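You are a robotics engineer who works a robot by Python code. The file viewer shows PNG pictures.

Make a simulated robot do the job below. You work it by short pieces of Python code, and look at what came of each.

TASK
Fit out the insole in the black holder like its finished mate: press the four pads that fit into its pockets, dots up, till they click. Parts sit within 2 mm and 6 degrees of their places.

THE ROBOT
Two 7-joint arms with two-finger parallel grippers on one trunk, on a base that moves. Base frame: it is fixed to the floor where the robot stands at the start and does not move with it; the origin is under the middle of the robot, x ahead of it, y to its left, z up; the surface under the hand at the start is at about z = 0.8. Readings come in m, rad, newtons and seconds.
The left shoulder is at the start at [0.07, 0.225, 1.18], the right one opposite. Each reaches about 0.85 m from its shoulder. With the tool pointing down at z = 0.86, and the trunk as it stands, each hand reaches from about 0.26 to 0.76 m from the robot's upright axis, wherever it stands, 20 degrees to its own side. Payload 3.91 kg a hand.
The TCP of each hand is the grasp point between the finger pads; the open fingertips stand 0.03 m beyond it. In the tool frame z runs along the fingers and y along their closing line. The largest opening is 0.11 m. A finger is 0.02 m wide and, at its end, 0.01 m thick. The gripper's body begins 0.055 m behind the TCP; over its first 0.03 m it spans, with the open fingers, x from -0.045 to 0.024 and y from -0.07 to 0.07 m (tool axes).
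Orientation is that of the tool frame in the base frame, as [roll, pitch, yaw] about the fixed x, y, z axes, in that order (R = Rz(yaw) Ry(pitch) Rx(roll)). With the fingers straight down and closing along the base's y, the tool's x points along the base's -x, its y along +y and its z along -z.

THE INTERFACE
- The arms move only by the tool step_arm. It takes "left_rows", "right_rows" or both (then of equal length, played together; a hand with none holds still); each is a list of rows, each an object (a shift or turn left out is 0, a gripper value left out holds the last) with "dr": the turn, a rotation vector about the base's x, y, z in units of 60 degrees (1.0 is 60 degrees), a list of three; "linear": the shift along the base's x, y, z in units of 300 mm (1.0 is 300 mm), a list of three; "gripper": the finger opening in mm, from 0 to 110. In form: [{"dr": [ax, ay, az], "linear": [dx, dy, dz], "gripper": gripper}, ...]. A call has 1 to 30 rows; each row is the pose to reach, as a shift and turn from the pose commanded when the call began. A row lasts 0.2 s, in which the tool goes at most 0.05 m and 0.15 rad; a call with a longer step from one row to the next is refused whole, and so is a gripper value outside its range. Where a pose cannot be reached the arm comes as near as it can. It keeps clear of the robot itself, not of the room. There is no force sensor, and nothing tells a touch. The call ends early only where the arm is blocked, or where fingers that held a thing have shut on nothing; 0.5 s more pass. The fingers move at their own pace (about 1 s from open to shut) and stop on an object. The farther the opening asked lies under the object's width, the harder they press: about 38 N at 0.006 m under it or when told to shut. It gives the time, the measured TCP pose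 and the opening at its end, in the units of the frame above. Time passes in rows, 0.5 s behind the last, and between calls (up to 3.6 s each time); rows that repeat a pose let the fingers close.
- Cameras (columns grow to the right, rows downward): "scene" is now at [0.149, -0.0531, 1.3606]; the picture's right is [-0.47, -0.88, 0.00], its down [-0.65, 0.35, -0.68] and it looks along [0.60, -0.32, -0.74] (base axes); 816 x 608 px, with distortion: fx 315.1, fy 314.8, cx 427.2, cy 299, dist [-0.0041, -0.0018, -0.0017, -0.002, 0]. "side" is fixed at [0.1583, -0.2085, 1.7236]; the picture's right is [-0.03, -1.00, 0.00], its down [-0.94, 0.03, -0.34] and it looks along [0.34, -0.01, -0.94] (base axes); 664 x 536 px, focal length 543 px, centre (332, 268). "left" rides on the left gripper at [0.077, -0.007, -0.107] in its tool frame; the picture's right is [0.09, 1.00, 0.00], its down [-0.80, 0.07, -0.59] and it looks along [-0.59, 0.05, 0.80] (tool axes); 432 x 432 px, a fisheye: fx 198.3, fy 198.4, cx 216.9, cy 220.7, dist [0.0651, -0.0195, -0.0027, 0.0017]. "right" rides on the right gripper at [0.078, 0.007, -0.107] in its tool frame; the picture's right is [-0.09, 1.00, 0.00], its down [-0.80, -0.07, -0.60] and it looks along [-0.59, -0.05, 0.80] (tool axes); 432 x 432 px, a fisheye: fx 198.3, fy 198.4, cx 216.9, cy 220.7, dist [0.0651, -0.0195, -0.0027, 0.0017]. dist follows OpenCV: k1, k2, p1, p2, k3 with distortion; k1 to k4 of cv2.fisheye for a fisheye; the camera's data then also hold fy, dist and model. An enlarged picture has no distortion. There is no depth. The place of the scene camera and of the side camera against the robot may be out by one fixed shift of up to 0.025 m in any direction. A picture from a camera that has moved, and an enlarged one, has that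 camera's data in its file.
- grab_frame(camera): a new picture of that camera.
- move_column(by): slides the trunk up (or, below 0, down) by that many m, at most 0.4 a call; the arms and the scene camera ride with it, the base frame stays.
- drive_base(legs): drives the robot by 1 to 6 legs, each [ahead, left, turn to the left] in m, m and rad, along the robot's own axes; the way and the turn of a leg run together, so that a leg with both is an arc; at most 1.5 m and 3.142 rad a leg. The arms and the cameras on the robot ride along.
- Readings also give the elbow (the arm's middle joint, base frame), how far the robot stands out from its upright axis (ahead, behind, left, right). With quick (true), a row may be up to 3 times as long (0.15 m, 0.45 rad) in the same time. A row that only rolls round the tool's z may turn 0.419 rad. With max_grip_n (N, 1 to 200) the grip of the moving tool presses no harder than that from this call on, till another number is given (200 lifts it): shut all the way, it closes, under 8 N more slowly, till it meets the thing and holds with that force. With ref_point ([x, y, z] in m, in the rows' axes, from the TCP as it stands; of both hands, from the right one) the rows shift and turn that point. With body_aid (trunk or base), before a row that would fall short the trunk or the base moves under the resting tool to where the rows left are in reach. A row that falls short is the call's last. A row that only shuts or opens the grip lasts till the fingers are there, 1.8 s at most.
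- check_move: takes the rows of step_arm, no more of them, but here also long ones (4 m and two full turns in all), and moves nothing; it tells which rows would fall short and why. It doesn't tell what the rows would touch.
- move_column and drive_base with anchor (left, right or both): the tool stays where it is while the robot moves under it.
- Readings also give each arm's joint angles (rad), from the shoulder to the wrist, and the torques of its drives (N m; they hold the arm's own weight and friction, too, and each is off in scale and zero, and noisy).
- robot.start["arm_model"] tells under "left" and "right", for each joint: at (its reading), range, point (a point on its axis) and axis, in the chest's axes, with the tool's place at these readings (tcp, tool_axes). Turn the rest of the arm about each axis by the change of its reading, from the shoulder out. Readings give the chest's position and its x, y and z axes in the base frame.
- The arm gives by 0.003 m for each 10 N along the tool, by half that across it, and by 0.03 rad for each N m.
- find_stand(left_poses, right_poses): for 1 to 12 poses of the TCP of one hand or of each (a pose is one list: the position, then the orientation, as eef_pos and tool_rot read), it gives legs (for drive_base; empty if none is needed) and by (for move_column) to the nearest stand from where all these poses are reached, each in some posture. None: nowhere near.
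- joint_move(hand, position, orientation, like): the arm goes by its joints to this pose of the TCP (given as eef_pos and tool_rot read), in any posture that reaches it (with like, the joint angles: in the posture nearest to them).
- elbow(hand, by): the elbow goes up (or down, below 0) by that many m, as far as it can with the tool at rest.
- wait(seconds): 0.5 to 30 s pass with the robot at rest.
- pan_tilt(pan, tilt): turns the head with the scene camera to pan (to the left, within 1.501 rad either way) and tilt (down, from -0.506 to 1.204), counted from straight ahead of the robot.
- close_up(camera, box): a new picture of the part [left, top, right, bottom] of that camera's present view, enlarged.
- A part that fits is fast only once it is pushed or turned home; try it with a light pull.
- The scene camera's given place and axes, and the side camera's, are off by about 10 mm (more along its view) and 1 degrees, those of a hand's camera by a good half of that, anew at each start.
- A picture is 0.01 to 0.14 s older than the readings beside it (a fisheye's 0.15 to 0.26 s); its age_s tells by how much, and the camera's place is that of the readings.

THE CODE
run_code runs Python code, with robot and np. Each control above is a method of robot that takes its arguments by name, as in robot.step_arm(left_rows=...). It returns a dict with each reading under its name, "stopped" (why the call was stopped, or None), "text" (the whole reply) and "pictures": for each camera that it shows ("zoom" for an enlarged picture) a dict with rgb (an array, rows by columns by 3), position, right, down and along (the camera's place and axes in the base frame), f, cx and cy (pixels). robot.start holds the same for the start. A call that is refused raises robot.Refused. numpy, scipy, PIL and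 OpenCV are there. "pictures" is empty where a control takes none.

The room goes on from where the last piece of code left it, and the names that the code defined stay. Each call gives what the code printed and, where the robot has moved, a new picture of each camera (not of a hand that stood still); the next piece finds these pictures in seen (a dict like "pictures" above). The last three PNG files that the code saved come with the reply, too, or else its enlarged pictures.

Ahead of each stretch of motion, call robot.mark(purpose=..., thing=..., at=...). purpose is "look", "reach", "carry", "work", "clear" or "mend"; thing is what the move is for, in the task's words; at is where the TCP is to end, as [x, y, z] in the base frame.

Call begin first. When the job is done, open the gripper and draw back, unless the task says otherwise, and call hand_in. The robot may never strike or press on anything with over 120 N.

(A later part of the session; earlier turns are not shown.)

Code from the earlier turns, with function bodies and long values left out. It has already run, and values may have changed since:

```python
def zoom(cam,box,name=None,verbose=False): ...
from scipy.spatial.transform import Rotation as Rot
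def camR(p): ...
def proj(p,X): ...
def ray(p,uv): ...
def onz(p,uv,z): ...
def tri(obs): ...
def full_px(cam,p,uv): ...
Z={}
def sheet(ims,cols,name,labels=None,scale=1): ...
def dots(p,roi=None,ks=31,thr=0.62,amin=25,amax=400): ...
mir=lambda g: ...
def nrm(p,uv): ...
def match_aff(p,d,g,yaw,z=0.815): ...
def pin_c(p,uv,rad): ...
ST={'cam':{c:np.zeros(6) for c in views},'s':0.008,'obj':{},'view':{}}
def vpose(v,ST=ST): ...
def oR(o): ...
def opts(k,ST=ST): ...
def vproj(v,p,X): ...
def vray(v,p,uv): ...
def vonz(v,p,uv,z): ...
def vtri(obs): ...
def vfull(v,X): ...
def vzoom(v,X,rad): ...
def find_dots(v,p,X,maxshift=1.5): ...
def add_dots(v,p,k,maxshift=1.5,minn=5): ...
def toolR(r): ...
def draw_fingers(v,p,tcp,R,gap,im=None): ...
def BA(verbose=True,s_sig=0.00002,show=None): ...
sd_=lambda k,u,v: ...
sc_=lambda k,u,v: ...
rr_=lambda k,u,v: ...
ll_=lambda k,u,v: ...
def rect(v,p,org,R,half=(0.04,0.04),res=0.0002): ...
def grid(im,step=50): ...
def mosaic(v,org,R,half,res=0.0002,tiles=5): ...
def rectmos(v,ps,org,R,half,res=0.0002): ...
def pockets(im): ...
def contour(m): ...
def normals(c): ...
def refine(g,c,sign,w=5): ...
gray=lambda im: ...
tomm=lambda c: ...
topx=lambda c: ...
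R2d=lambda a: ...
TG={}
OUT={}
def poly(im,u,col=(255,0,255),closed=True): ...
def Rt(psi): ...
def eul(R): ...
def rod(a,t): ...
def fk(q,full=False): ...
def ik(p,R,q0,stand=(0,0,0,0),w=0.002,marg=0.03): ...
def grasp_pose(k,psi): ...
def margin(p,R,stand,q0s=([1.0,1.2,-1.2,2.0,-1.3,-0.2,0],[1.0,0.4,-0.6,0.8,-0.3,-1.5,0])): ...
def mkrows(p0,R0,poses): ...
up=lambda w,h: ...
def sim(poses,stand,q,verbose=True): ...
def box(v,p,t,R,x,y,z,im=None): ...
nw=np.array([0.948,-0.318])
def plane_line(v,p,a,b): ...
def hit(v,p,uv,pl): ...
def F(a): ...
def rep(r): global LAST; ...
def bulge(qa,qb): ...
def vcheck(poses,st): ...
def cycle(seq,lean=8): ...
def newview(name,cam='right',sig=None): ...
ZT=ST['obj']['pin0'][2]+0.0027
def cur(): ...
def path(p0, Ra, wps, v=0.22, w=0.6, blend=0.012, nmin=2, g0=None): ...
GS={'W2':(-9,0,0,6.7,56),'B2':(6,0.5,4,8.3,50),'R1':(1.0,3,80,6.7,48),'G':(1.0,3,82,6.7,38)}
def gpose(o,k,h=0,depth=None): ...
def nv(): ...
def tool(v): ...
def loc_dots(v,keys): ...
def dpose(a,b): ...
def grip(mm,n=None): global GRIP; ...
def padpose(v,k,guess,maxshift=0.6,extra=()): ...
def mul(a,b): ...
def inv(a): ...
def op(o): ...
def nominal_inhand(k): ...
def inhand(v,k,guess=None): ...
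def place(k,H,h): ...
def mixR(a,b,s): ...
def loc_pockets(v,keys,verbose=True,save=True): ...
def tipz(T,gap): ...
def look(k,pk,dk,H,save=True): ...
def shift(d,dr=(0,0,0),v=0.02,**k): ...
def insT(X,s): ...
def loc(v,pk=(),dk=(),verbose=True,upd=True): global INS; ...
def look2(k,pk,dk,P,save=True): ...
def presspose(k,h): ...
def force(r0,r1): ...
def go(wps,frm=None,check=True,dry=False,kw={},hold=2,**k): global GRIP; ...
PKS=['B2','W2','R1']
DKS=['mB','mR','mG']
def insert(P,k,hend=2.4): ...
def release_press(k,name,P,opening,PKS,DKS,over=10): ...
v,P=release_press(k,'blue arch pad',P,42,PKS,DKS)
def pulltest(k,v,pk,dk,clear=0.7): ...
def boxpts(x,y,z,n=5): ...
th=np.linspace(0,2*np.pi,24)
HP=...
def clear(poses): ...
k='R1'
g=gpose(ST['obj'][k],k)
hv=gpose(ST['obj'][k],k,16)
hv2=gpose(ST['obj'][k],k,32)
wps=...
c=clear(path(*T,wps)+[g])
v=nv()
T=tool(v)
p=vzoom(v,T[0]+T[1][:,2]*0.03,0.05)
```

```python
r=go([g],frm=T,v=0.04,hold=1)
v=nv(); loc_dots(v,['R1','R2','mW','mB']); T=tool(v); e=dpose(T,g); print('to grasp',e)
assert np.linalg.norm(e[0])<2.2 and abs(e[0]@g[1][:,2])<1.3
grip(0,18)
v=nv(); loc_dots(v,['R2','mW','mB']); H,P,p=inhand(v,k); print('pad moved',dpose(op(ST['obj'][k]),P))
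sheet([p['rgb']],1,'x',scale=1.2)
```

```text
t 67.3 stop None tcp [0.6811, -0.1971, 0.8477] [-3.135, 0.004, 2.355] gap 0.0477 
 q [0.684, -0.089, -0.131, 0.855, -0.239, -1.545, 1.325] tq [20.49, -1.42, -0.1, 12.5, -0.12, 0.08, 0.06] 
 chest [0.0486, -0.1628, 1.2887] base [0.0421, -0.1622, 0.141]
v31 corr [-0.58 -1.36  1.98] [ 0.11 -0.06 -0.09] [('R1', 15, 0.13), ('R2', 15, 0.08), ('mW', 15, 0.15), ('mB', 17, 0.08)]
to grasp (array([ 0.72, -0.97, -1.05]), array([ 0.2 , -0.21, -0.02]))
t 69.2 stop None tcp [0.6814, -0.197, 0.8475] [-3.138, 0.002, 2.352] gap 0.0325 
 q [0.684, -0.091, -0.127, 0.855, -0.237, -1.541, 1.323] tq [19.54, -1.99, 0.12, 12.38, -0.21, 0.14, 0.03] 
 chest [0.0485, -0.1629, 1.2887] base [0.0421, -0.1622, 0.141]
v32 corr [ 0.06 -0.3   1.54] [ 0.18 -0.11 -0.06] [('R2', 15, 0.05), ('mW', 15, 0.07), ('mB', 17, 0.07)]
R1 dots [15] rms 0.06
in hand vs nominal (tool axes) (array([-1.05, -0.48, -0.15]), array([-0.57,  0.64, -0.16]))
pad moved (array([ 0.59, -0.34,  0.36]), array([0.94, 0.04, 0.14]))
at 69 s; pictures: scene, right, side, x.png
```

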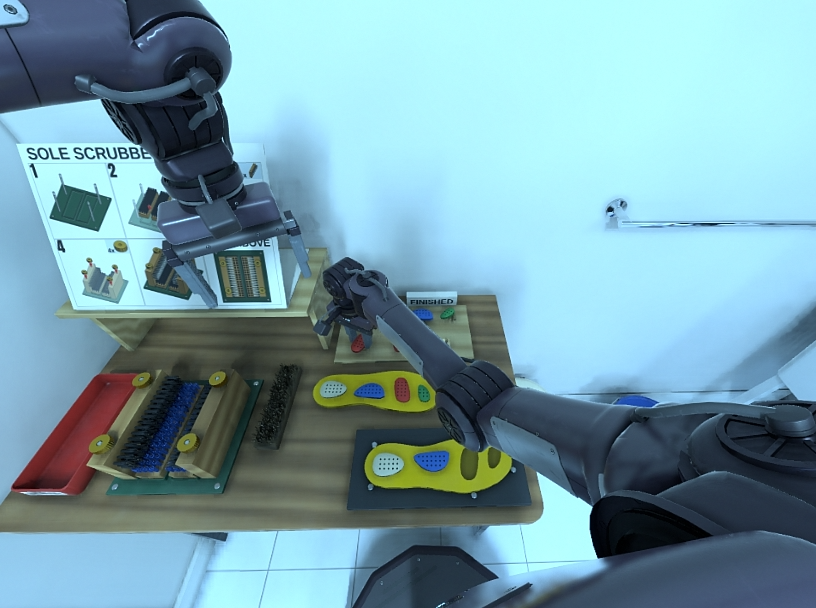

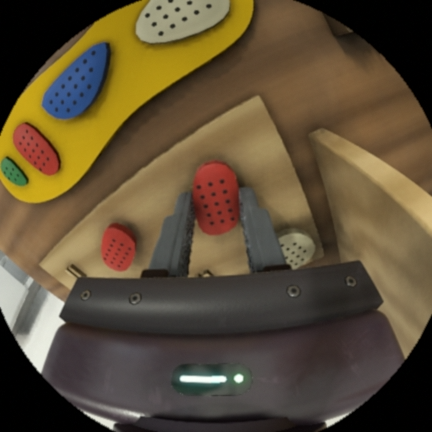

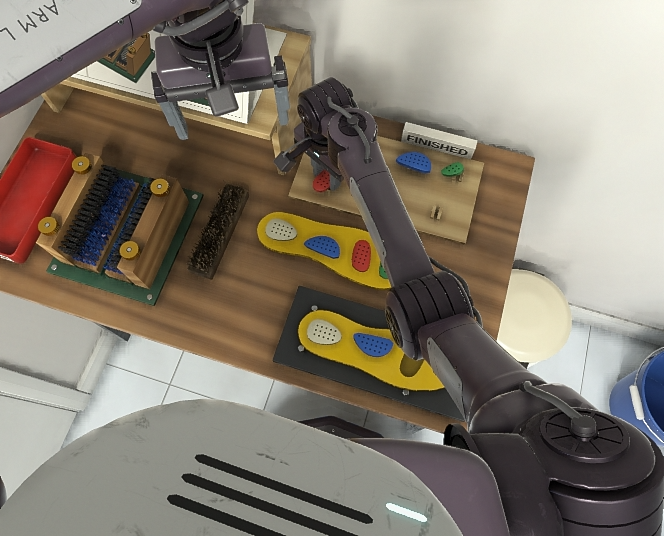

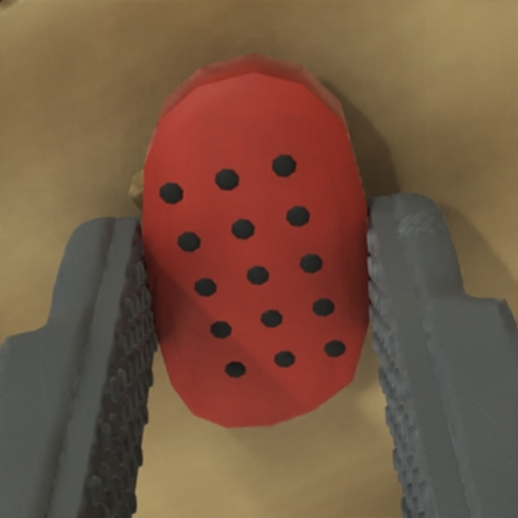

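```python
T=tool(v); e=place(k,H,10)
wps=[(T[0]+[0,0,0.022],T[1]),(T[0]*0.88+e[0]*0.12+[0,0,0.03],mixR(T[1],e[1],0.12)),(e[0]+[0,0,0.018],e[1]),e]
c=clear(path(*T,wps)); print(c); assert min(min(a) for a in c.values())>10
robot.mark(purpose='carry',thing='red pad',at=F(place(k,H,2)[0]))
r=go(wps,frm=T,w=0.66,v=0.15)
PKS=['R1','B2','G','W2']; DKS=[]
v,H,P=look(k,PKS,DKS,H)
```

```text
{'body': (18, 128), 'motor': (58, 124), 'cam': (29, 218), 'wrist': (38, 111)}
t 73.7 stop None tcp [0.3401, -0.3309, 0.8577] [-3.127, 0.016, 2.627] gap 0.0325 
 q [-0.606, -0.091, 0.079, 2.285, -0.494, -1.676, 1.031] tq [0.49, 0.3, -0.55, 12.1, -0.1, 0.09, 0.09] 
 chest [0.045, -0.1632, 1.289] base [0.0421, -0.1622, 0.141]
v33 corr [ 0.32 -0.28  1.43] [ 0.02  0.2  -0.04] insole [-0.02  0.02] 0.11 [('pR1', 55, 0.13), ('poR1', 87, 0.1), ('poB2', 127, 0.09), ('pG', 80, 0.12), ('poG', 61, 0.1), ('poW2', 122, 0.11)] []
R1 dots [15] rms 0.08
in hand vs nominal (tool axes) (array([-1.07, -0.5 , -0.06]), array([-0.4 ,  0.69, -0.12]))
pad to target (array([-2.79,  0.46, -9.79]), array([ 0.33, -0.23,  0.41])) tips above insole [8.4 7.9 8.2 7.6]
at 74 s; pictures: scene, right, side, x.png
```

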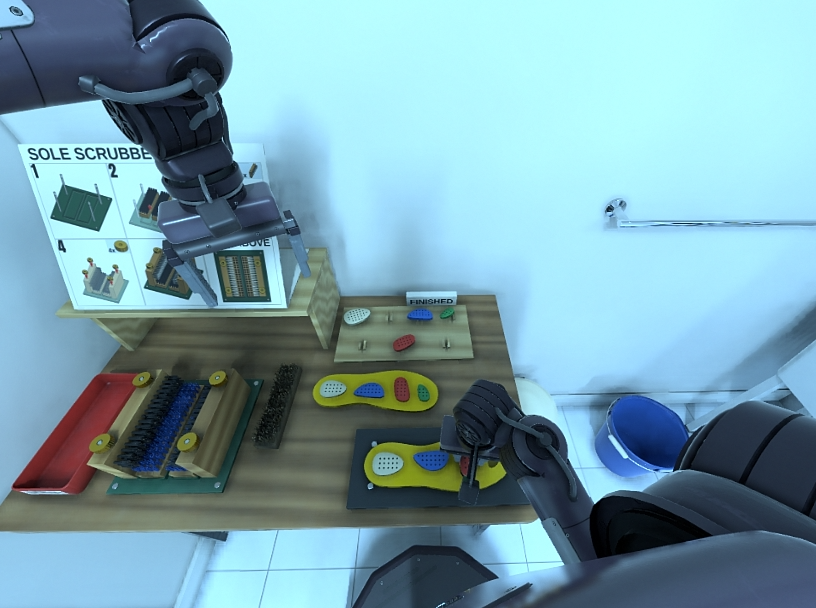

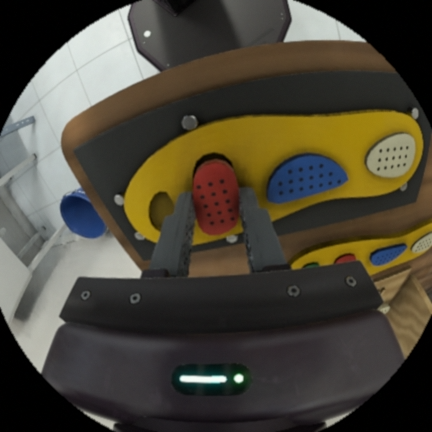

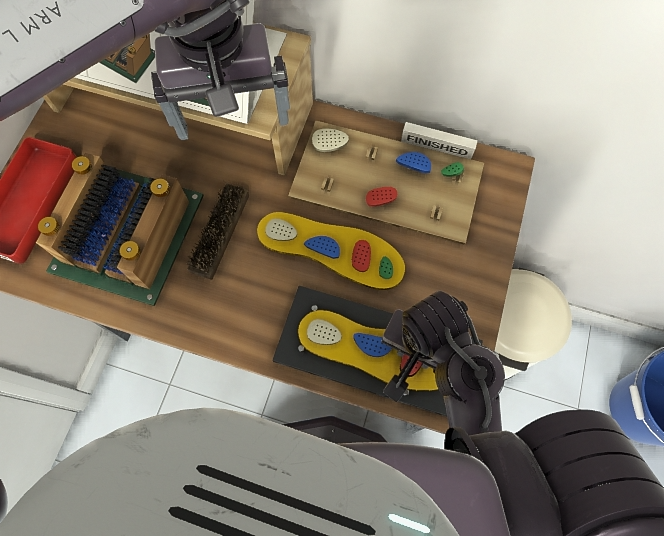

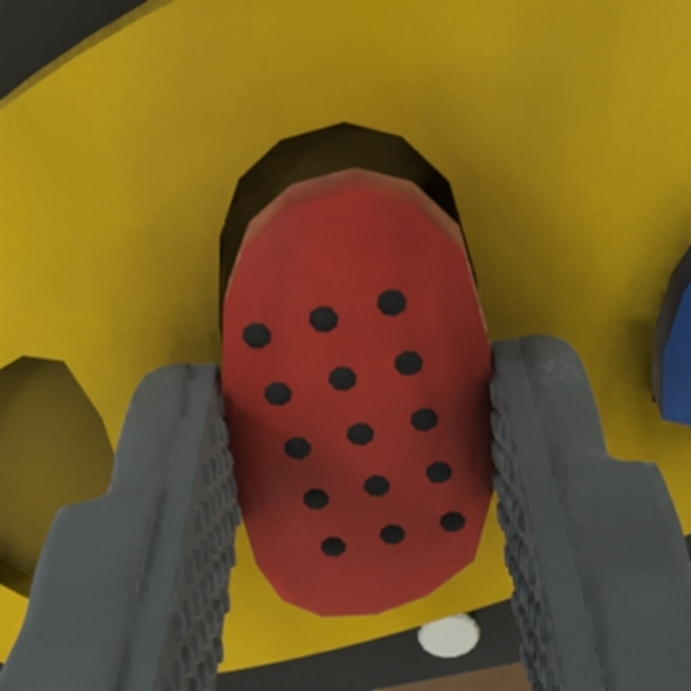

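```python
d,dr=dpose(P,op(TG[k])); r=shift([d[0]*0.9,d[1]*0.9,d[2]+5.9])
v,H,P=look(k,PKS,DKS,H)
d,dr=dpose(P,op(TG[k])); assert np.hypot(d[0],d[1])<1.3
r=insert(P,k,2.2)
v,H,P=look(k,PKS,DKS,H)
```

```text
t 74.8 stop None tcp [0.3365, -0.3299, 0.8538] [-3.127, 0.016, 2.627] gap 0.0325 
 q [-0.616, -0.077, 0.066, 2.283, -0.494, -1.665, 1.049] tq [0.02, -0.5, -0.5, 12.4, -0.08, 0.01, 0.06] 
 chest [0.045, -0.1632, 1.289] base [0.0421, -0.1622, 0.141]
v34 corr [1.35 0.38 0.76] [ 0.14  0.18 -0.03] insole [-0.06 -0.02] 0.1 [('pR1', 30, 0.08), ('poR1', 101, 0.1), ('poB2', 135, 0.08), ('pG', 78, 0.14), ('poG', 66, 0.11), ('poW2', 127, 0.21)] []
R1 dots [15] rms 0.08
in hand vs nominal (tool axes) (array([-1.06, -0.51, -0.07]), array([-0.4 ,  0.7 , -0.13]))
pad to target (array([-0.11, -1.6 , -6.75]), array([ 0.32, -0.2 ,  0.42])) tips above insole [5.3 4.8 5.1 4.6]
Traceback (most recent call last):
  File "code64", line 4, in <module>
    d,dr=dpose(P,op(TG[k])); assert np.hypot(d[0],d[1])<1.3
                                    ^^^^^^^^^^^^^^^^^^^^^^^
AssertionError
at 75 s; pictures: scene, side, x.png
```

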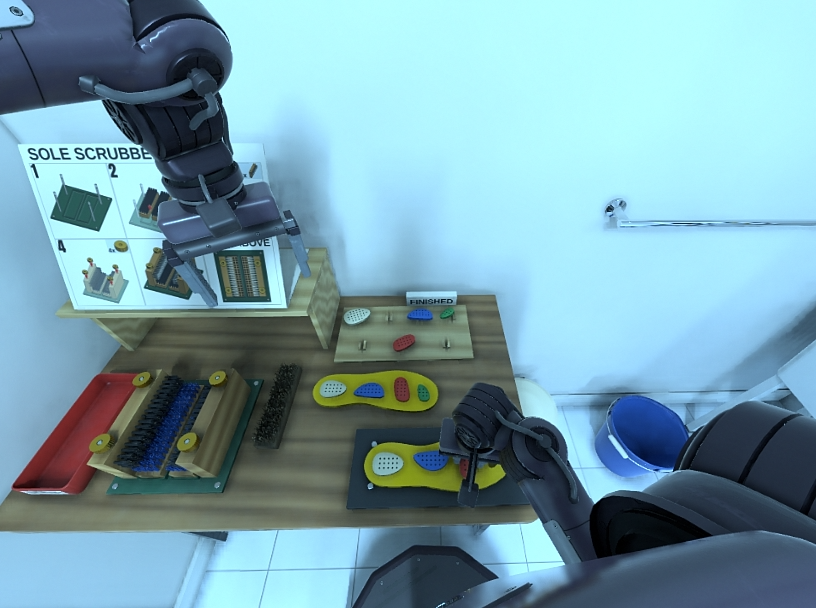

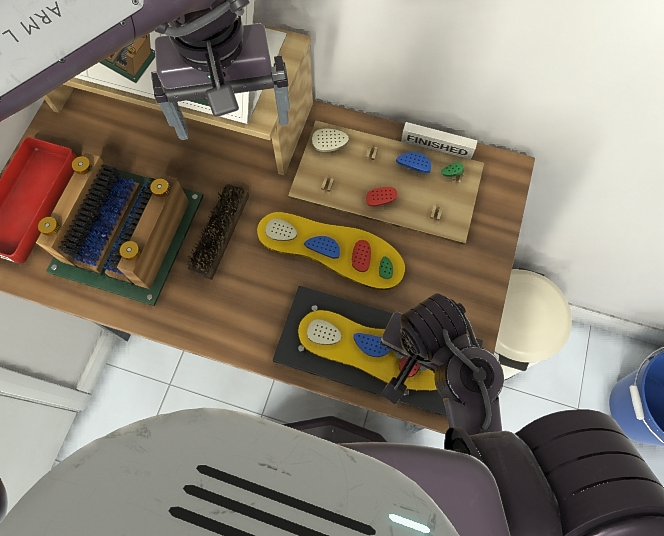

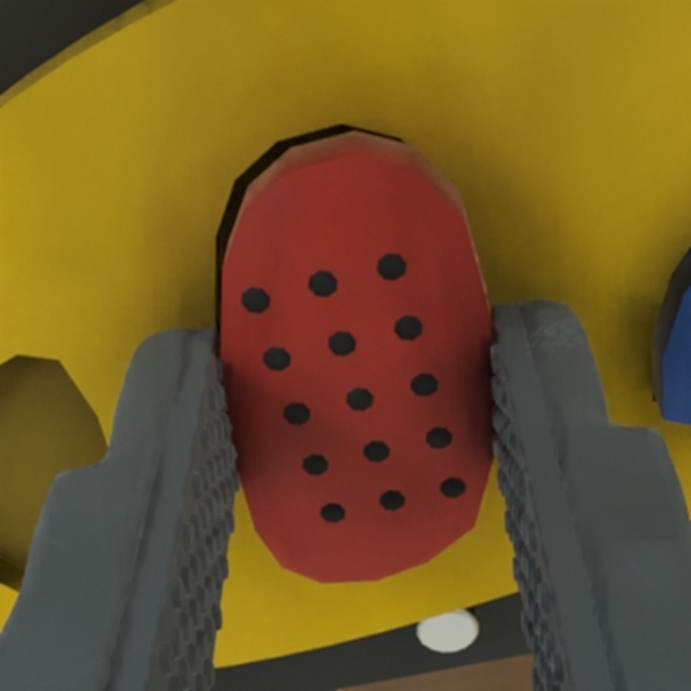

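```python
r=shift([0,-1.2,-1.2],v=0.005)
v,H,P=look(k,PKS,DKS,H)
d,dr=dpose(P,op(TG[k])); assert np.hypot(d[0],d[1])<1.0
r=shift([d[0]*0.7,d[1]*0.7,d[2]+2.3],v=0.007)
v,H,P=look(k,PKS,DKS,H)
```

```text
t 76.1 stop None tcp [0.3373, -0.3313, 0.8534] [-3.127, 0.016, 2.627] gap 0.0325 
 q [-0.62, -0.075, 0.07, 2.281, -0.494, -1.658, 1.047] tq [0.27, 0.12, -0.6, 12.53, -0.12, 0.0, 0.08] 
 chest [0.045, -0.1632, 1.289] base [0.0421, -0.1622, 0.141]
v35 corr [ 1.8  -0.14  2.37] [ 0.06  0.21 -0.05] insole [-0.07  0.01] 0.19 [('poR1', 106, 0.12), ('pB2', 6, 0.06), ('poB2', 136, 0.06), ('pG', 73, 0.1), ('poG', 64, 0.1), ('poW2', 129, 0.2)] []
R1 dots [15] rms 0.08
in hand vs nominal (tool axes) (array([-1.05, -0.5 , -0.08]), array([-0.4 ,  0.7 , -0.14]))
pad to target (array([ 0.8 , -0.52, -5.18]), array([ 0.3 , -0.2 ,  0.41])) tips above insole [3.8 3.2 3.5 3. ]
t 77.6 stop None tcp [0.3372, -0.3314, 0.8518] [-3.129, 0.017, 2.626] gap 0.0325 
 q [-0.618, -0.075, 0.073, 2.272, -0.494, -1.651, 1.044] tq [-0.08, 0.08, -0.48, 11.39, -0.08, 0.03, 0.06] 
 chest [0.0447, -0.1632, 1.2891] base [0.0421, -0.1622, 0.141]
v36 corr [1.37 0.29 0.82] [ 0.07  0.21 -0.03] insole [-0.06 -0.02] 0.08 [('pR1', 17, 0.56), ('poR1', 100, 0.11), ('poB2', 136, 0.09), ('pG', 73, 0.17), ('poG', 66, 0.09), ('poW2', 129, 0.11)] []
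R1 dots [15] rms 0.08
in hand vs nominal (tool axes) (array([-1.06, -0.51, -0.07]), array([-0.41,  0.7 , -0.14]))
pad to target (array([ 0.16,  0.28, -2.88]), array([ 0.23, -0.26,  0.37])) tips above insole [1.4 0.9 1.2 0.7]
at 78 s; pictures: scene, right, side, x.png
```

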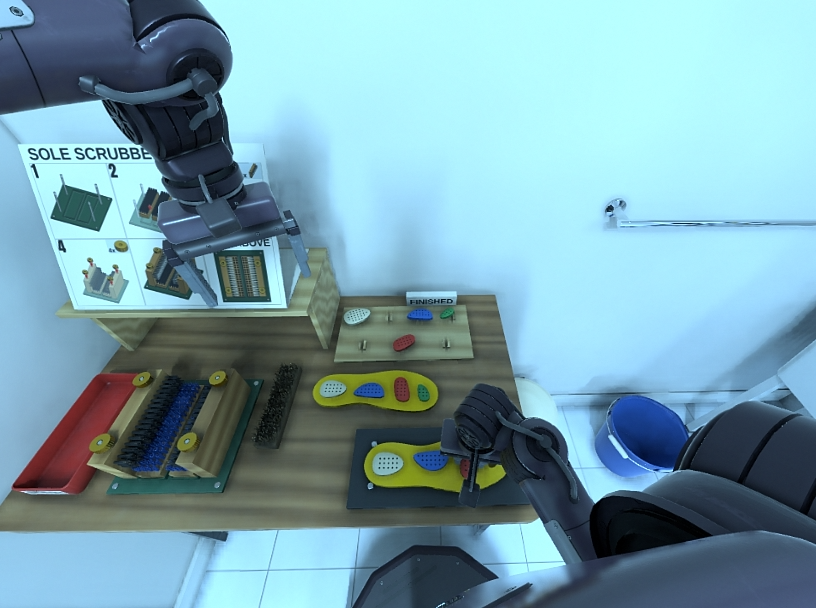

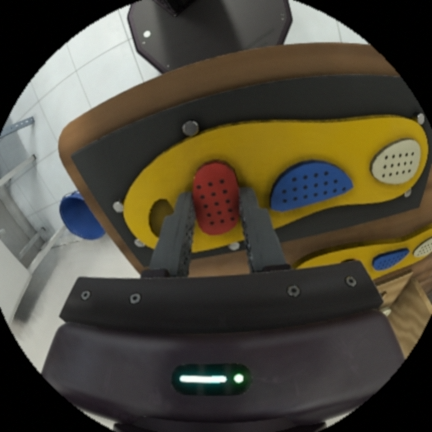

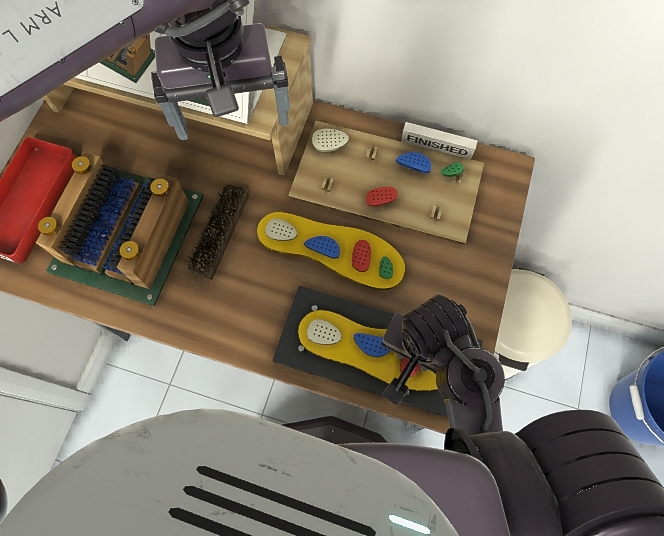

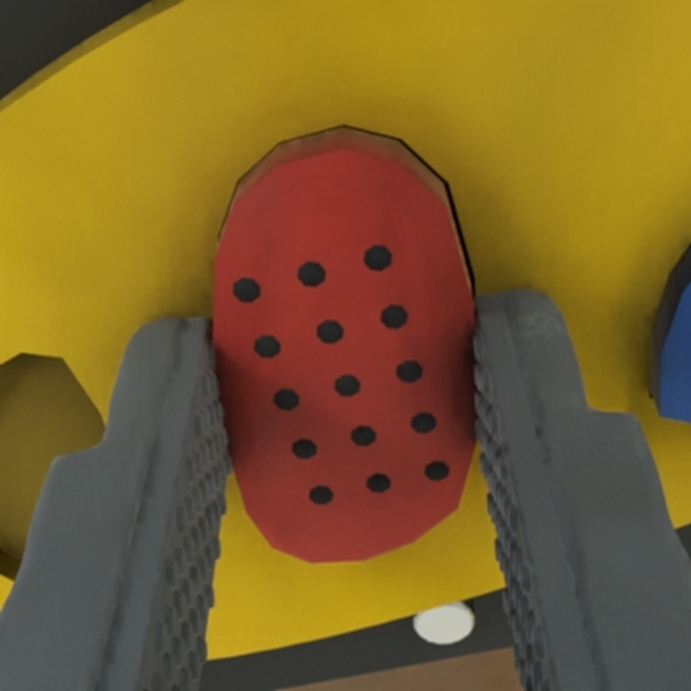

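```python
v,P=release_press(k,'red pad',P,41,PKS,DKS)
```

```text
t 78.4 stop None tcp [0.3373, -0.3316, 0.8518] [-3.13, 0.014, 2.635] gap 0.041 
 q [-0.618, -0.08, 0.077, 2.272, -0.496, -1.651, 1.033] tq [-0.44, -0.33, -0.71, 11.28, -0.13, 0.0, 0.05] 
 chest [0.0447, -0.1633, 1.2891] base [0.0421, -0.1622, 0.141]
v37 corr [ 1.04 -3.32 -0.06] [ 0.18  0.23 -0.07] insole [-0.05  0.08] 0.23 [('pR1', 28, 0.2), ('poR1', 108, 0.1), ('poB2', 133, 0.09), ('pG', 45, 0.1), ('poG', 68, 0.1), ('poW2', 127, 0.1)] []
R1 dots [15] rms 0.05
pad to target (array([-0.16, -0.09, -1.16]), array([-0.04, -0.29,  0.31])) tips above insole [1.4 0.9 1.2 0.7]
t 80.0 stop None tcp [0.3375, -0.3302, 0.8601] [-3.133, 0.002, 2.634] gap 0.0001 
 q [-0.613, -0.112, 0.08, 2.293, -0.492, -1.684, 1.004] tq [0.9, 0.12, -0.8, 11.86, -0.08, -0.06, 0.11] 
 chest [0.0448, -0.1635, 1.289] base [0.042, -0.1624, 0.141]
t 81.5 stop None tcp [0.3391, -0.3284, 0.8562] [-3.137, 0.007, 2.637] gap 0.0001 
 q [-0.606, -0.103, 0.08, 2.276, -0.489, -1.669, 1.007] tq [-5.07, -0.52, -0.23, -2.52, -0.11, 0.3, 0.05] 
 chest [0.0434, -0.1605, 1.2896] base [0.0421, -0.1622, 0.141]
force [  4.7   2.  -42.5]
t 83.4 stop None tcp [0.3416, -0.3296, 0.8595] [-3.138, 0.006, 2.637] gap 0.0415 
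 q [-0.606, -0.115, 0.087, 2.288, -0.485, -1.679, 0.99] tq [0.57, -0.55, -0.6, 12.58, -0.09, -0.02, 0.06] 
 chest [0.0448, -0.1626, 1.2891] base [0.0421, -0.1622, 0.141]
v38 corr [ 2.48 -0.43 -0.01] [ 0.18  0.2  -0.  ] insole [-0.08  0.02] 0.01 [('pR1', 22, 0.11), ('poR1', 78, 0.1), ('poB2', 124, 0.08), ('pG', 67, 0.12), ('poG', 63, 0.09), ('poW2', 124, 0.2)] []
R1 dots [15] rms 0.07
pad to target (array([-0.01, -0.07, -0.15]), array([-0.01, -0.36,  0.26])) tips above insole [8.4 8.3 8.4 8.2]
(array([-2.35, -1.98,  0.73]), array([0.18, 0.02, 0.06]))
at 83 s; pictures: scene, right, side, x.png
```

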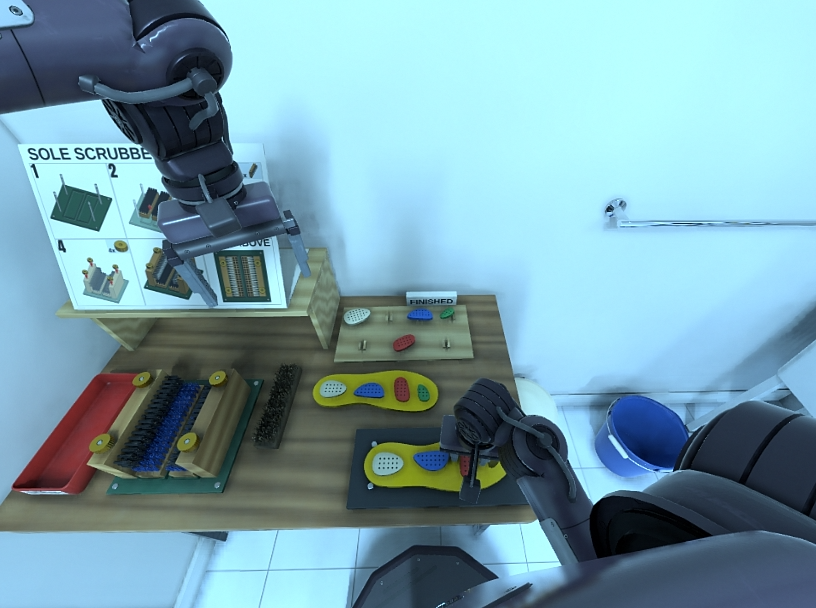

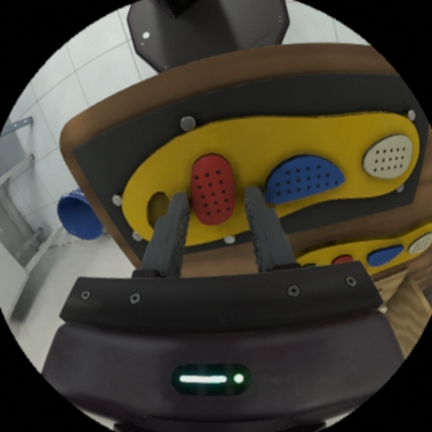

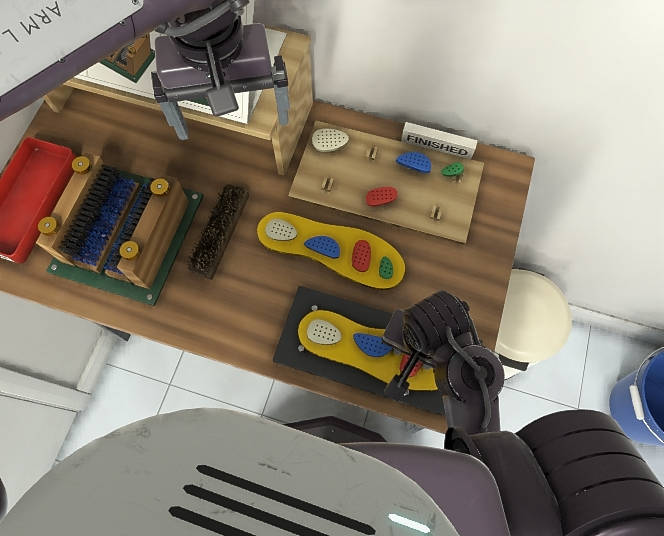

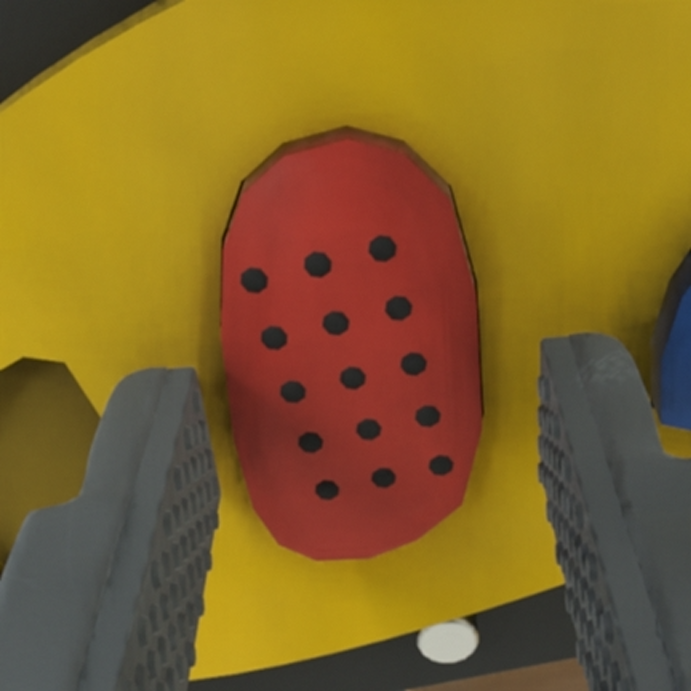

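```python
robot.mark(purpose='work',thing='red pad',at=F(gpose(TG[k],k,0,depth=3)[0]))
v=pulltest(k,v,PKS,['mB'],0.7)
```

```text
t 84.5 stop None tcp [0.3385, -0.3322, 0.8518] [-3.138, 0.005, 2.629] gap 0.0415 
 q [-0.62, -0.101, 0.089, 2.274, -0.482, -1.651, 1.004] tq [-0.07, 0.22, -0.54, 12.21, -0.14, 0.1, 0.12] 
 chest [0.0448, -0.1626, 1.2891] base [0.0421, -0.1622, 0.141]
t 85.4 stop None tcp [0.3388, -0.3319, 0.8518] [-3.139, 0.002, 2.628] gap 0.0327 
 q [-0.616, -0.11, 0.093, 2.272, -0.482, -1.655, 0.995] tq [0.62, 0.21, -0.83, 11.3, -0.02, 0.01, 0.12] 
 chest [0.045, -0.1624, 1.2892] base [0.0421, -0.1622, 0.141]
v39 corr [ 2.8  -0.9   0.83] [0.21 0.16 0.05] insole [ 1.31 -0.46] 0.01 [('pR1', 15, 0.36), ('poR1', 94, 0.07), ('poB2', 134, 0.08), ('pG', 73, 0.13), ('poG', 66, 0.05), ('poW2', 126, 0.15)] [('mB', 17, 0.14)]
R1 dots [15] rms 0.07
pad to target (array([0.01, 0.07, 0.12]), array([ 0.  , -0.3 ,  0.29])) tips above insole [1. 1. 1. 1.]
t 86.3 stop None tcp [0.3394, -0.3316, 0.8536] [-3.139, 0.002, 2.628] gap 0.0327 
 q [-0.616, -0.11, 0.091, 2.276, -0.48, -1.66, 0.993] tq [0.84, -0.24, -0.48, 12.68, -0.07, -0.03, 0.09] 
 chest [0.0449, -0.1626, 1.2891] base [0.0421, -0.1622, 0.141]
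force [-1.2 -0.3  4.3]
v40 corr [ 0.79 -0.78 -0.8 ] [ 0.14  0.   -0.13] insole [0. 0.] 0.0 [] [('mB', 17, 0.02)]
R1 dots [15] rms 0.07
tool rose (array([-1.68, -0.29,  0.16]), array([-0.08, -0.11, -0.06])) pad rose (array([-1.65, -0.34,  0.21]), array([-0.05, -0.03, -0.07]))
at 86 s; pictures: scene, right, side, x.png
```

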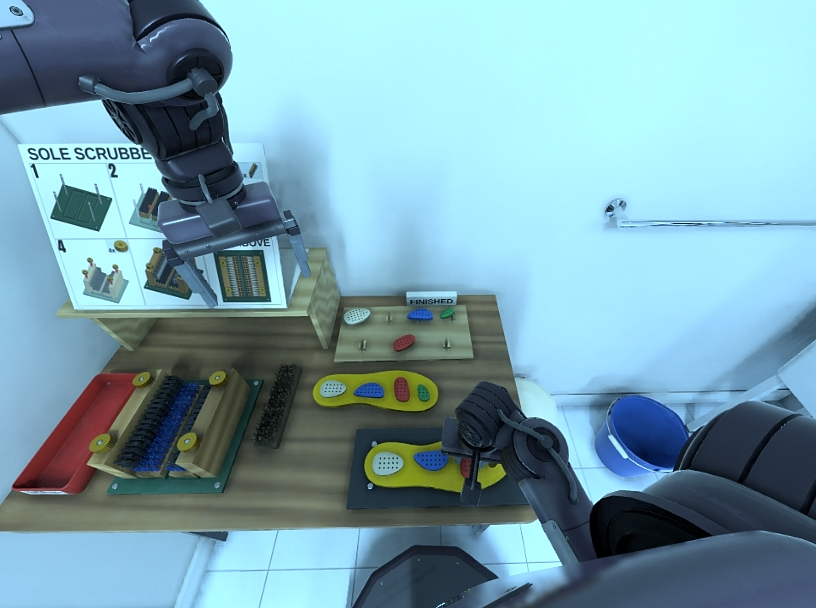

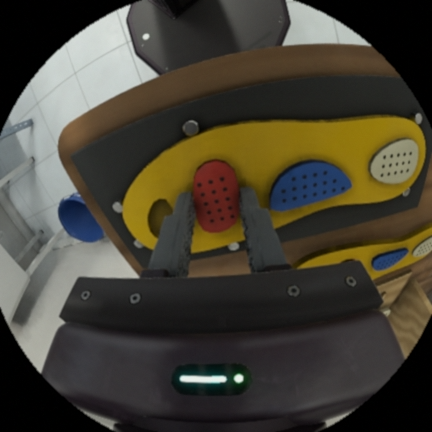

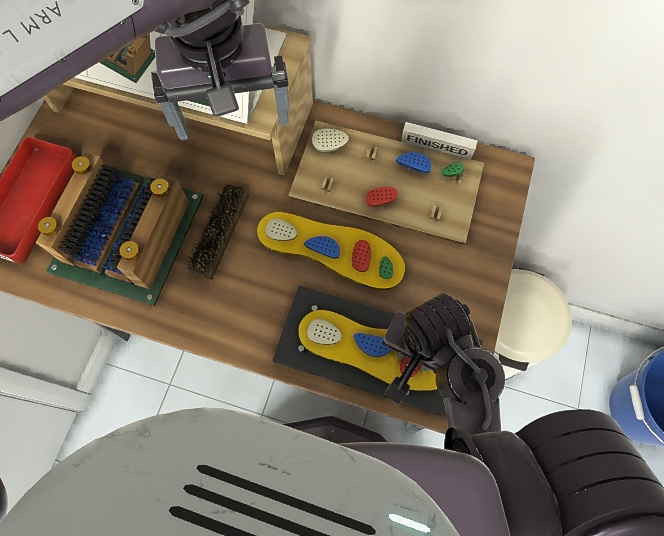

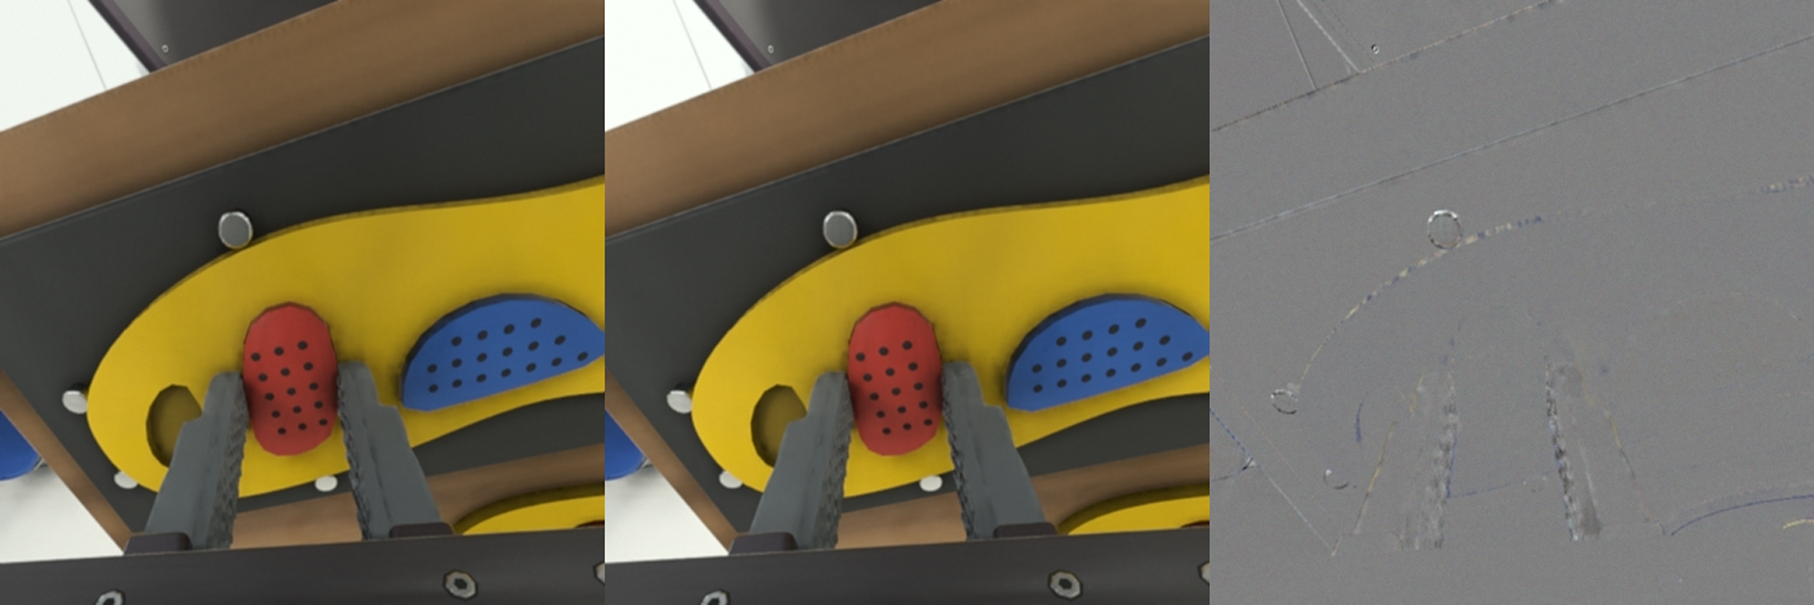

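```python
def pullmore(mm):
    A=zoom('right',[110,70,330,290]); shift([0,0,mm],v=0.008,hold=1); B=zoom('right',[110,70,330,290])
    df=np.clip(128+2*(B['rgb']*(A['rgb'].mean()/B['rgb'].mean())-A['rgb']),0,255).astype(np.uint8); sheet([A['rgb'],B['rgb'],df],3,'x',scale=1.4)
pullmore(1.5)
```

```text
t 87.1 stop None tcp [0.3378, -0.3322, 0.8551] [-3.137, 0.002, 2.628] gap 0.0327 
 q [-0.616, -0.115, 0.093, 2.281, -0.48, -1.667, 0.99] tq [0.77, -0.56, -0.44, 12.93, -0.06, -0.01, 0.05] 
 chest [0.0449, -0.1625, 1.2891] base [0.0421, -0.1622, 0.141]
at 87 s; pictures: scene, side, x.png
```

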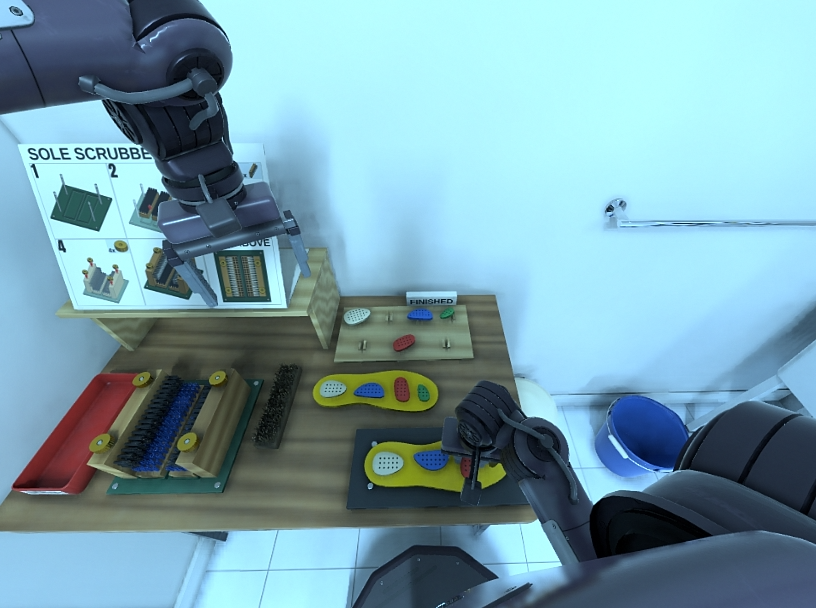

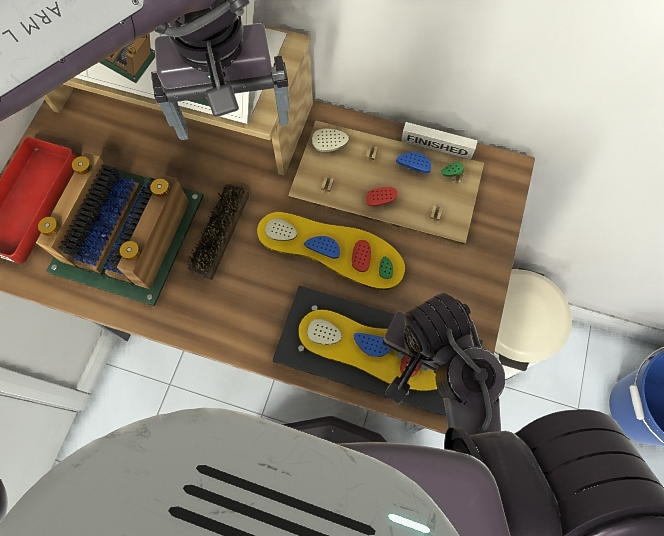

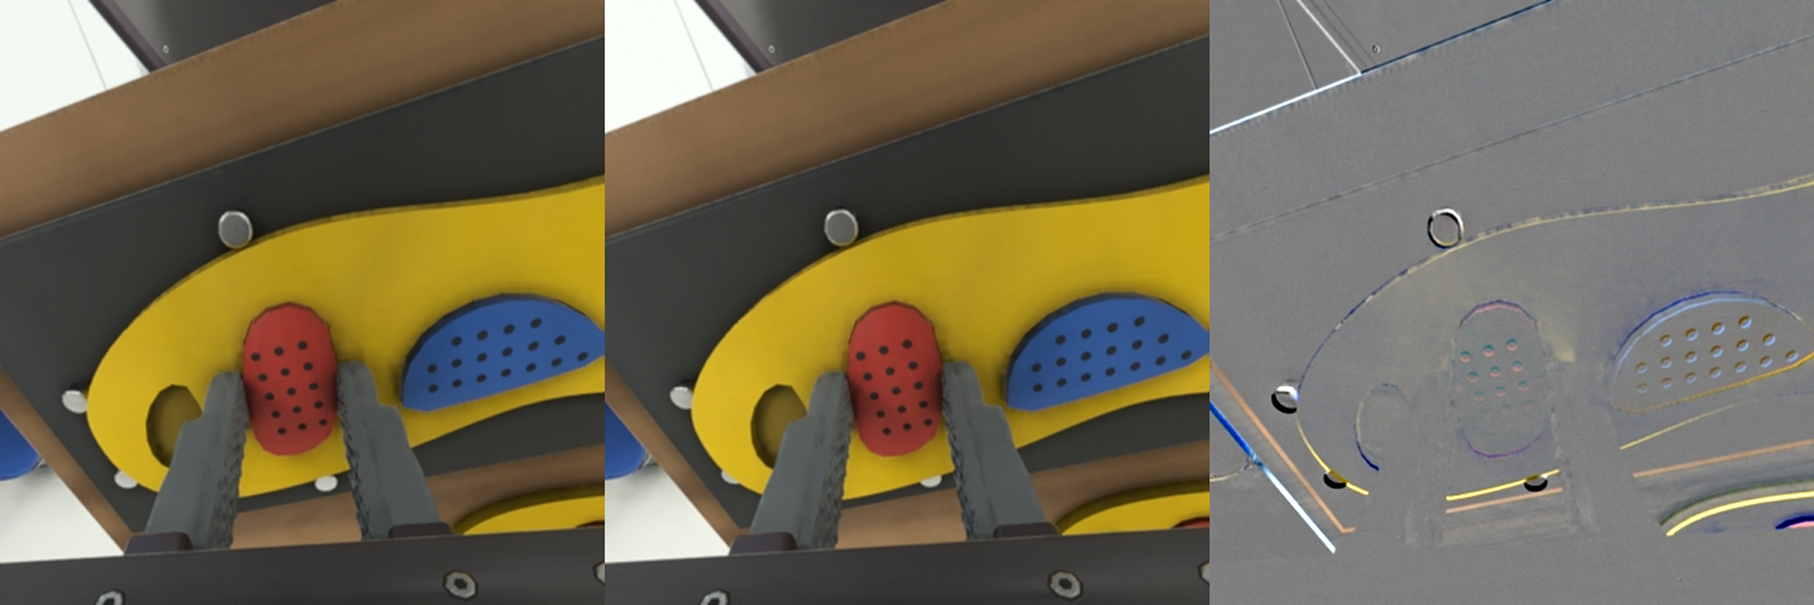

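```python
k='G'; o=ST['obj'][k]
pz=Z['side','G']; rl=vonz('side',pz,[(1402%400+132,286+68),(1427%400+132,292+68),(1453%400+132,298+68),(1478%400+132,304+68),(1501%400+132,220+68)],0.8149); print(rl)
ims=[]
for gs in((1.0,3,82,6.7,38),):
    GS['G']=gs; g=gpose(o,k)
    im=rect('side',pz,np.array([o[0],o[1],0.8149]),np.eye(3),(0.05,0.05))
    for gap in(0.038,0.025):
      for s in(-1,1):
        c=g[0]+np.array([[-.01,s*gap/2,.03],[.01,s*gap/2,.03],[.01,s*(gap/2+.0106),.03],[-.01,s*(gap/2+.0106),.03]])@g[1].T; print(gap,s,c.round(4).tolist())
        poly(im,(c[:,:2]-o[:2])*[5000,-5000]+250)
    ims.append(im)
sheet(ims,1,'x',scale=1.4)
u=R2d(np.radians(-8))[:,0]; pr=OUT['G']@u; print(pr.min(),pr.max(),np.array([1,3])@u)
T=cur(); hv=gpose(o,k,16); hv2=gpose(o,k,34)
wps=[(T[0]+[0,0,0.022],T[1]),(T[0]*0.88+hv2[0]*0.12+[0,0,0.026],mixR(T[1],Rt(-70),0.12)),(T[0]*0.4+hv2[0]*0.6+[0,0,0.016],Rt(-62)),hv2,hv]
print(clear(path(*T,wps)+[g]))
e=place(k,nominal_inhand(k),10)
for sfrac in(0.2,0.35):
  for rl_ in(0,4,8):
    for psi in(-70,-55):
      back=[hv,(g[0]*(1-sfrac)+e[0]*sfrac+[0,0,0.035],Rot.from_euler('x',rl_,degrees=True).as_matrix()@Rt(psi)),(e[0]+[0,0,0.016],e[1]),e]
      print(sfrac,rl_,psi,vcheck(wps+[g]+back,(0,0,0,0))['text'][:140])
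```

```text
[[ 0.6799 -0.4346  0.8149]
 [ 0.6781 -0.4401  0.8149]
 [ 0.6764 -0.4458  0.8149]
 [ 0.6747 -0.4513  0.8149]
 [ 0.6963 -0.459   0.8149]]
0.038 -1 [[0.6815, -0.4551, 0.8248], [0.6746, -0.4371, 0.8197], [0.6647, -0.4403, 0.8217], [0.6716, -0.4584, 0.8268]]
0.038 1 [[0.717, -0.4435, 0.8175], [0.71, -0.4255, 0.8124], [0.7199, -0.4222, 0.8104], [0.7269, -0.4403, 0.8155]]
0.025 -1 [[0.6876, -0.4531, 0.8235], [0.6806, -0.4351, 0.8185], [0.6707, -0.4383, 0.8205], [0.6777, -0.4564, 0.8255]]
0.025 1 [[0.7109, -0.4455, 0.8187], [0.704, -0.4274, 0.8137], [0.7138, -0.4242, 0.8116], [0.7208, -0.4423, 0.8167]]
-12.311954529023227 13.809992959500024 0.572748765861374
{'body': (206, 25), 'motor': (243, 38), 'cam': (152, 103), 'wrist': (173, 22)}
0.2 0 -70 every row is in reach
0.2 0 -55 every row is in reach
0.2 4 -70 every row is in reach
0.2 4 -55 every row is in reach
0.2 8 -70 every row is in reach
0.2 8 -55 every row is in reach
0.35 0 -70 every row is in reach
0.35 0 -55 every row is in reach
0.35 4 -70 every row is in reach
0.35 4 -55 every row is in reach
0.35 8 -70 every row is in reach
0.35 8 -55 every row is in reach
at 87 s; pictures: scene, side, x.png
```

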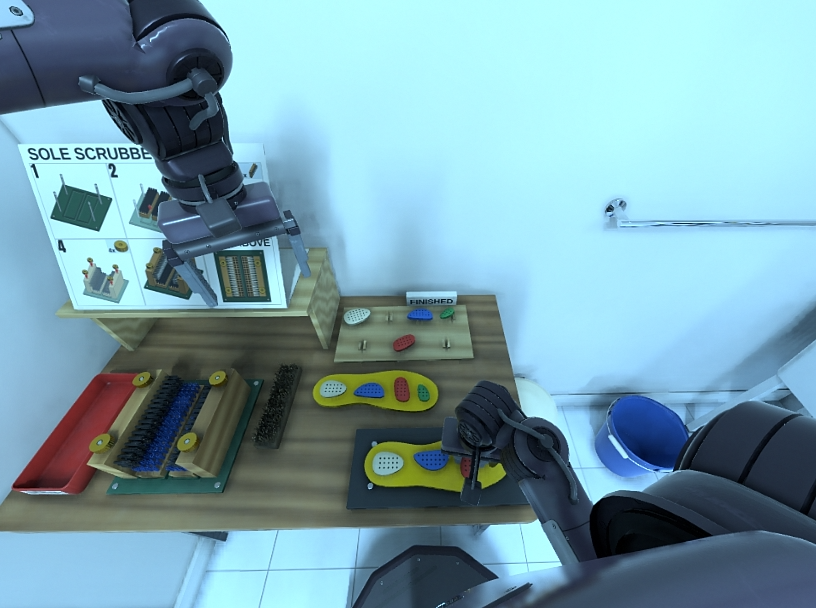

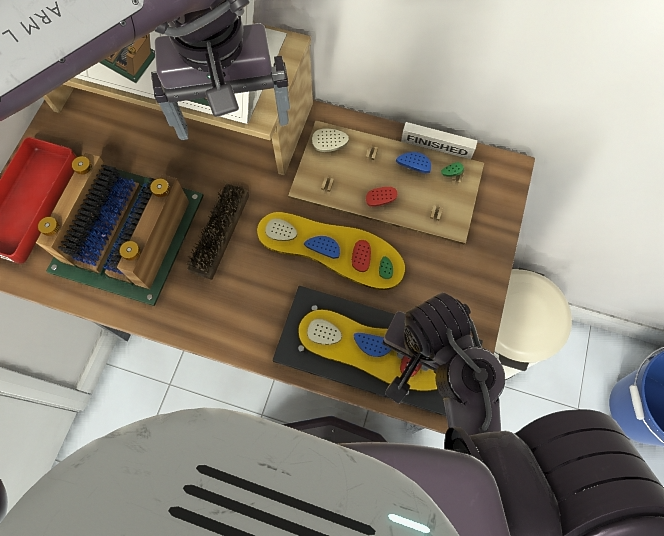

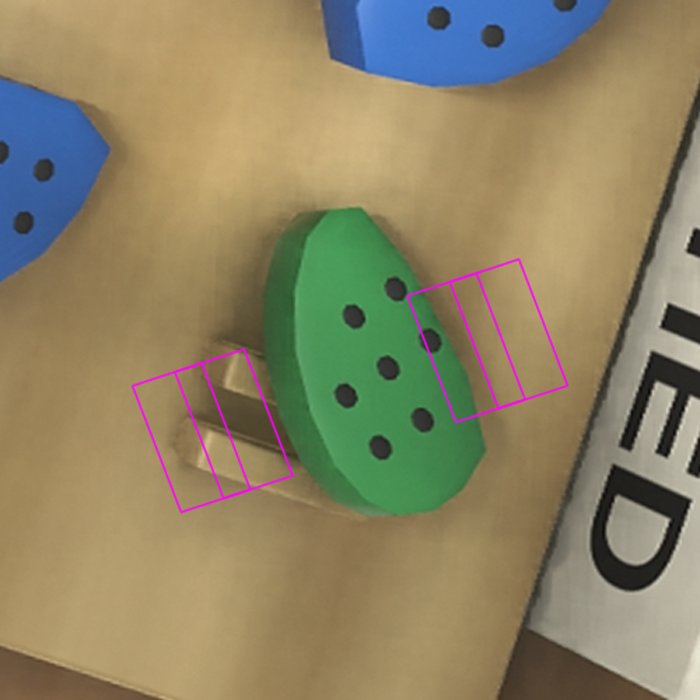

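```python
GS['G']=(1.2,3,82,6.7,35); g=gpose(o,k); hv=gpose(o,k,16); hv2=gpose(o,k,34)
T=cur(); robot.mark(purpose='clear',thing='red pad',at=F(T[0]-[0,0,0.002]))
r=robot.step_arm(right_rows=[{'linear':[0,0,-0.002/0.3]},{'linear':[0,0,-0.002/0.3],'gripper':41}],max_grip_n=15); GRIP=41; rep(r)
T=cur()
wps=[(T[0]+[0,0,0.022],T[1],41),(T[0]*0.88+hv2[0]*0.12+[0,0,0.026],mixR(T[1],Rt(-70),0.12),41),(T[0]*0.4+hv2[0]*0.6+[0,0,0.016],Rt(-62),35),(hv2[0]-[0.004,0,0],hv2[1],35),hv+(35,)]
robot.mark(purpose='reach',thing='green toe pad',at=F(g[0]))
r=go(wps,frm=T,w=0.6,v=0.15)
v=nv(); loc_dots(v,['G','B1','R2']); T=tool(v); print('to grasp',dpose(T,g))
p=vzoom(v,T[0]+T[1][:,2]*0.03,0.05); sheet([p['rgb']],1,'x',scale=1.2)
```

```text
t 88.4 stop None tcp [0.3385, -0.3318, 0.8527] [-3.141, 0.007, 2.628] gap 0.0427 
 q [-0.62, -0.101, 0.087, 2.278, -0.48, -1.653, 1.002] tq [-0.05, -0.55, -0.52, 12.42, -0.12, -0.01, 0.05] 
 chest [0.0448, -0.1627, 1.2891] base [0.0421, -0.1622, 0.141]
t 93.1 stop None tcp [0.6982, -0.4281, 0.8627] [-2.94, 0.249, 1.941] gap 0.0368 
 q [0.71, 0.227, -0.178, 0.84, -0.042, -1.663, 1.379] tq [21.11, 3.15, 1.05, 11.19, 0.16, -0.04, 0.08] 
 chest [0.0476, -0.1639, 1.2887] base [0.0421, -0.1622, 0.141]
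R2 none
v41 corr [ 2.61 -0.18  0.04] [ 0.16 -0.02 -0.21] [('G', 7, 0.15), ('B1', 17, 0.08)]
to grasp (array([ -2.  ,  -3.16, -15.65]), array([-0.39, -0.23, -0.09]))
at 93 s; pictures: scene, right, side, x.png
```

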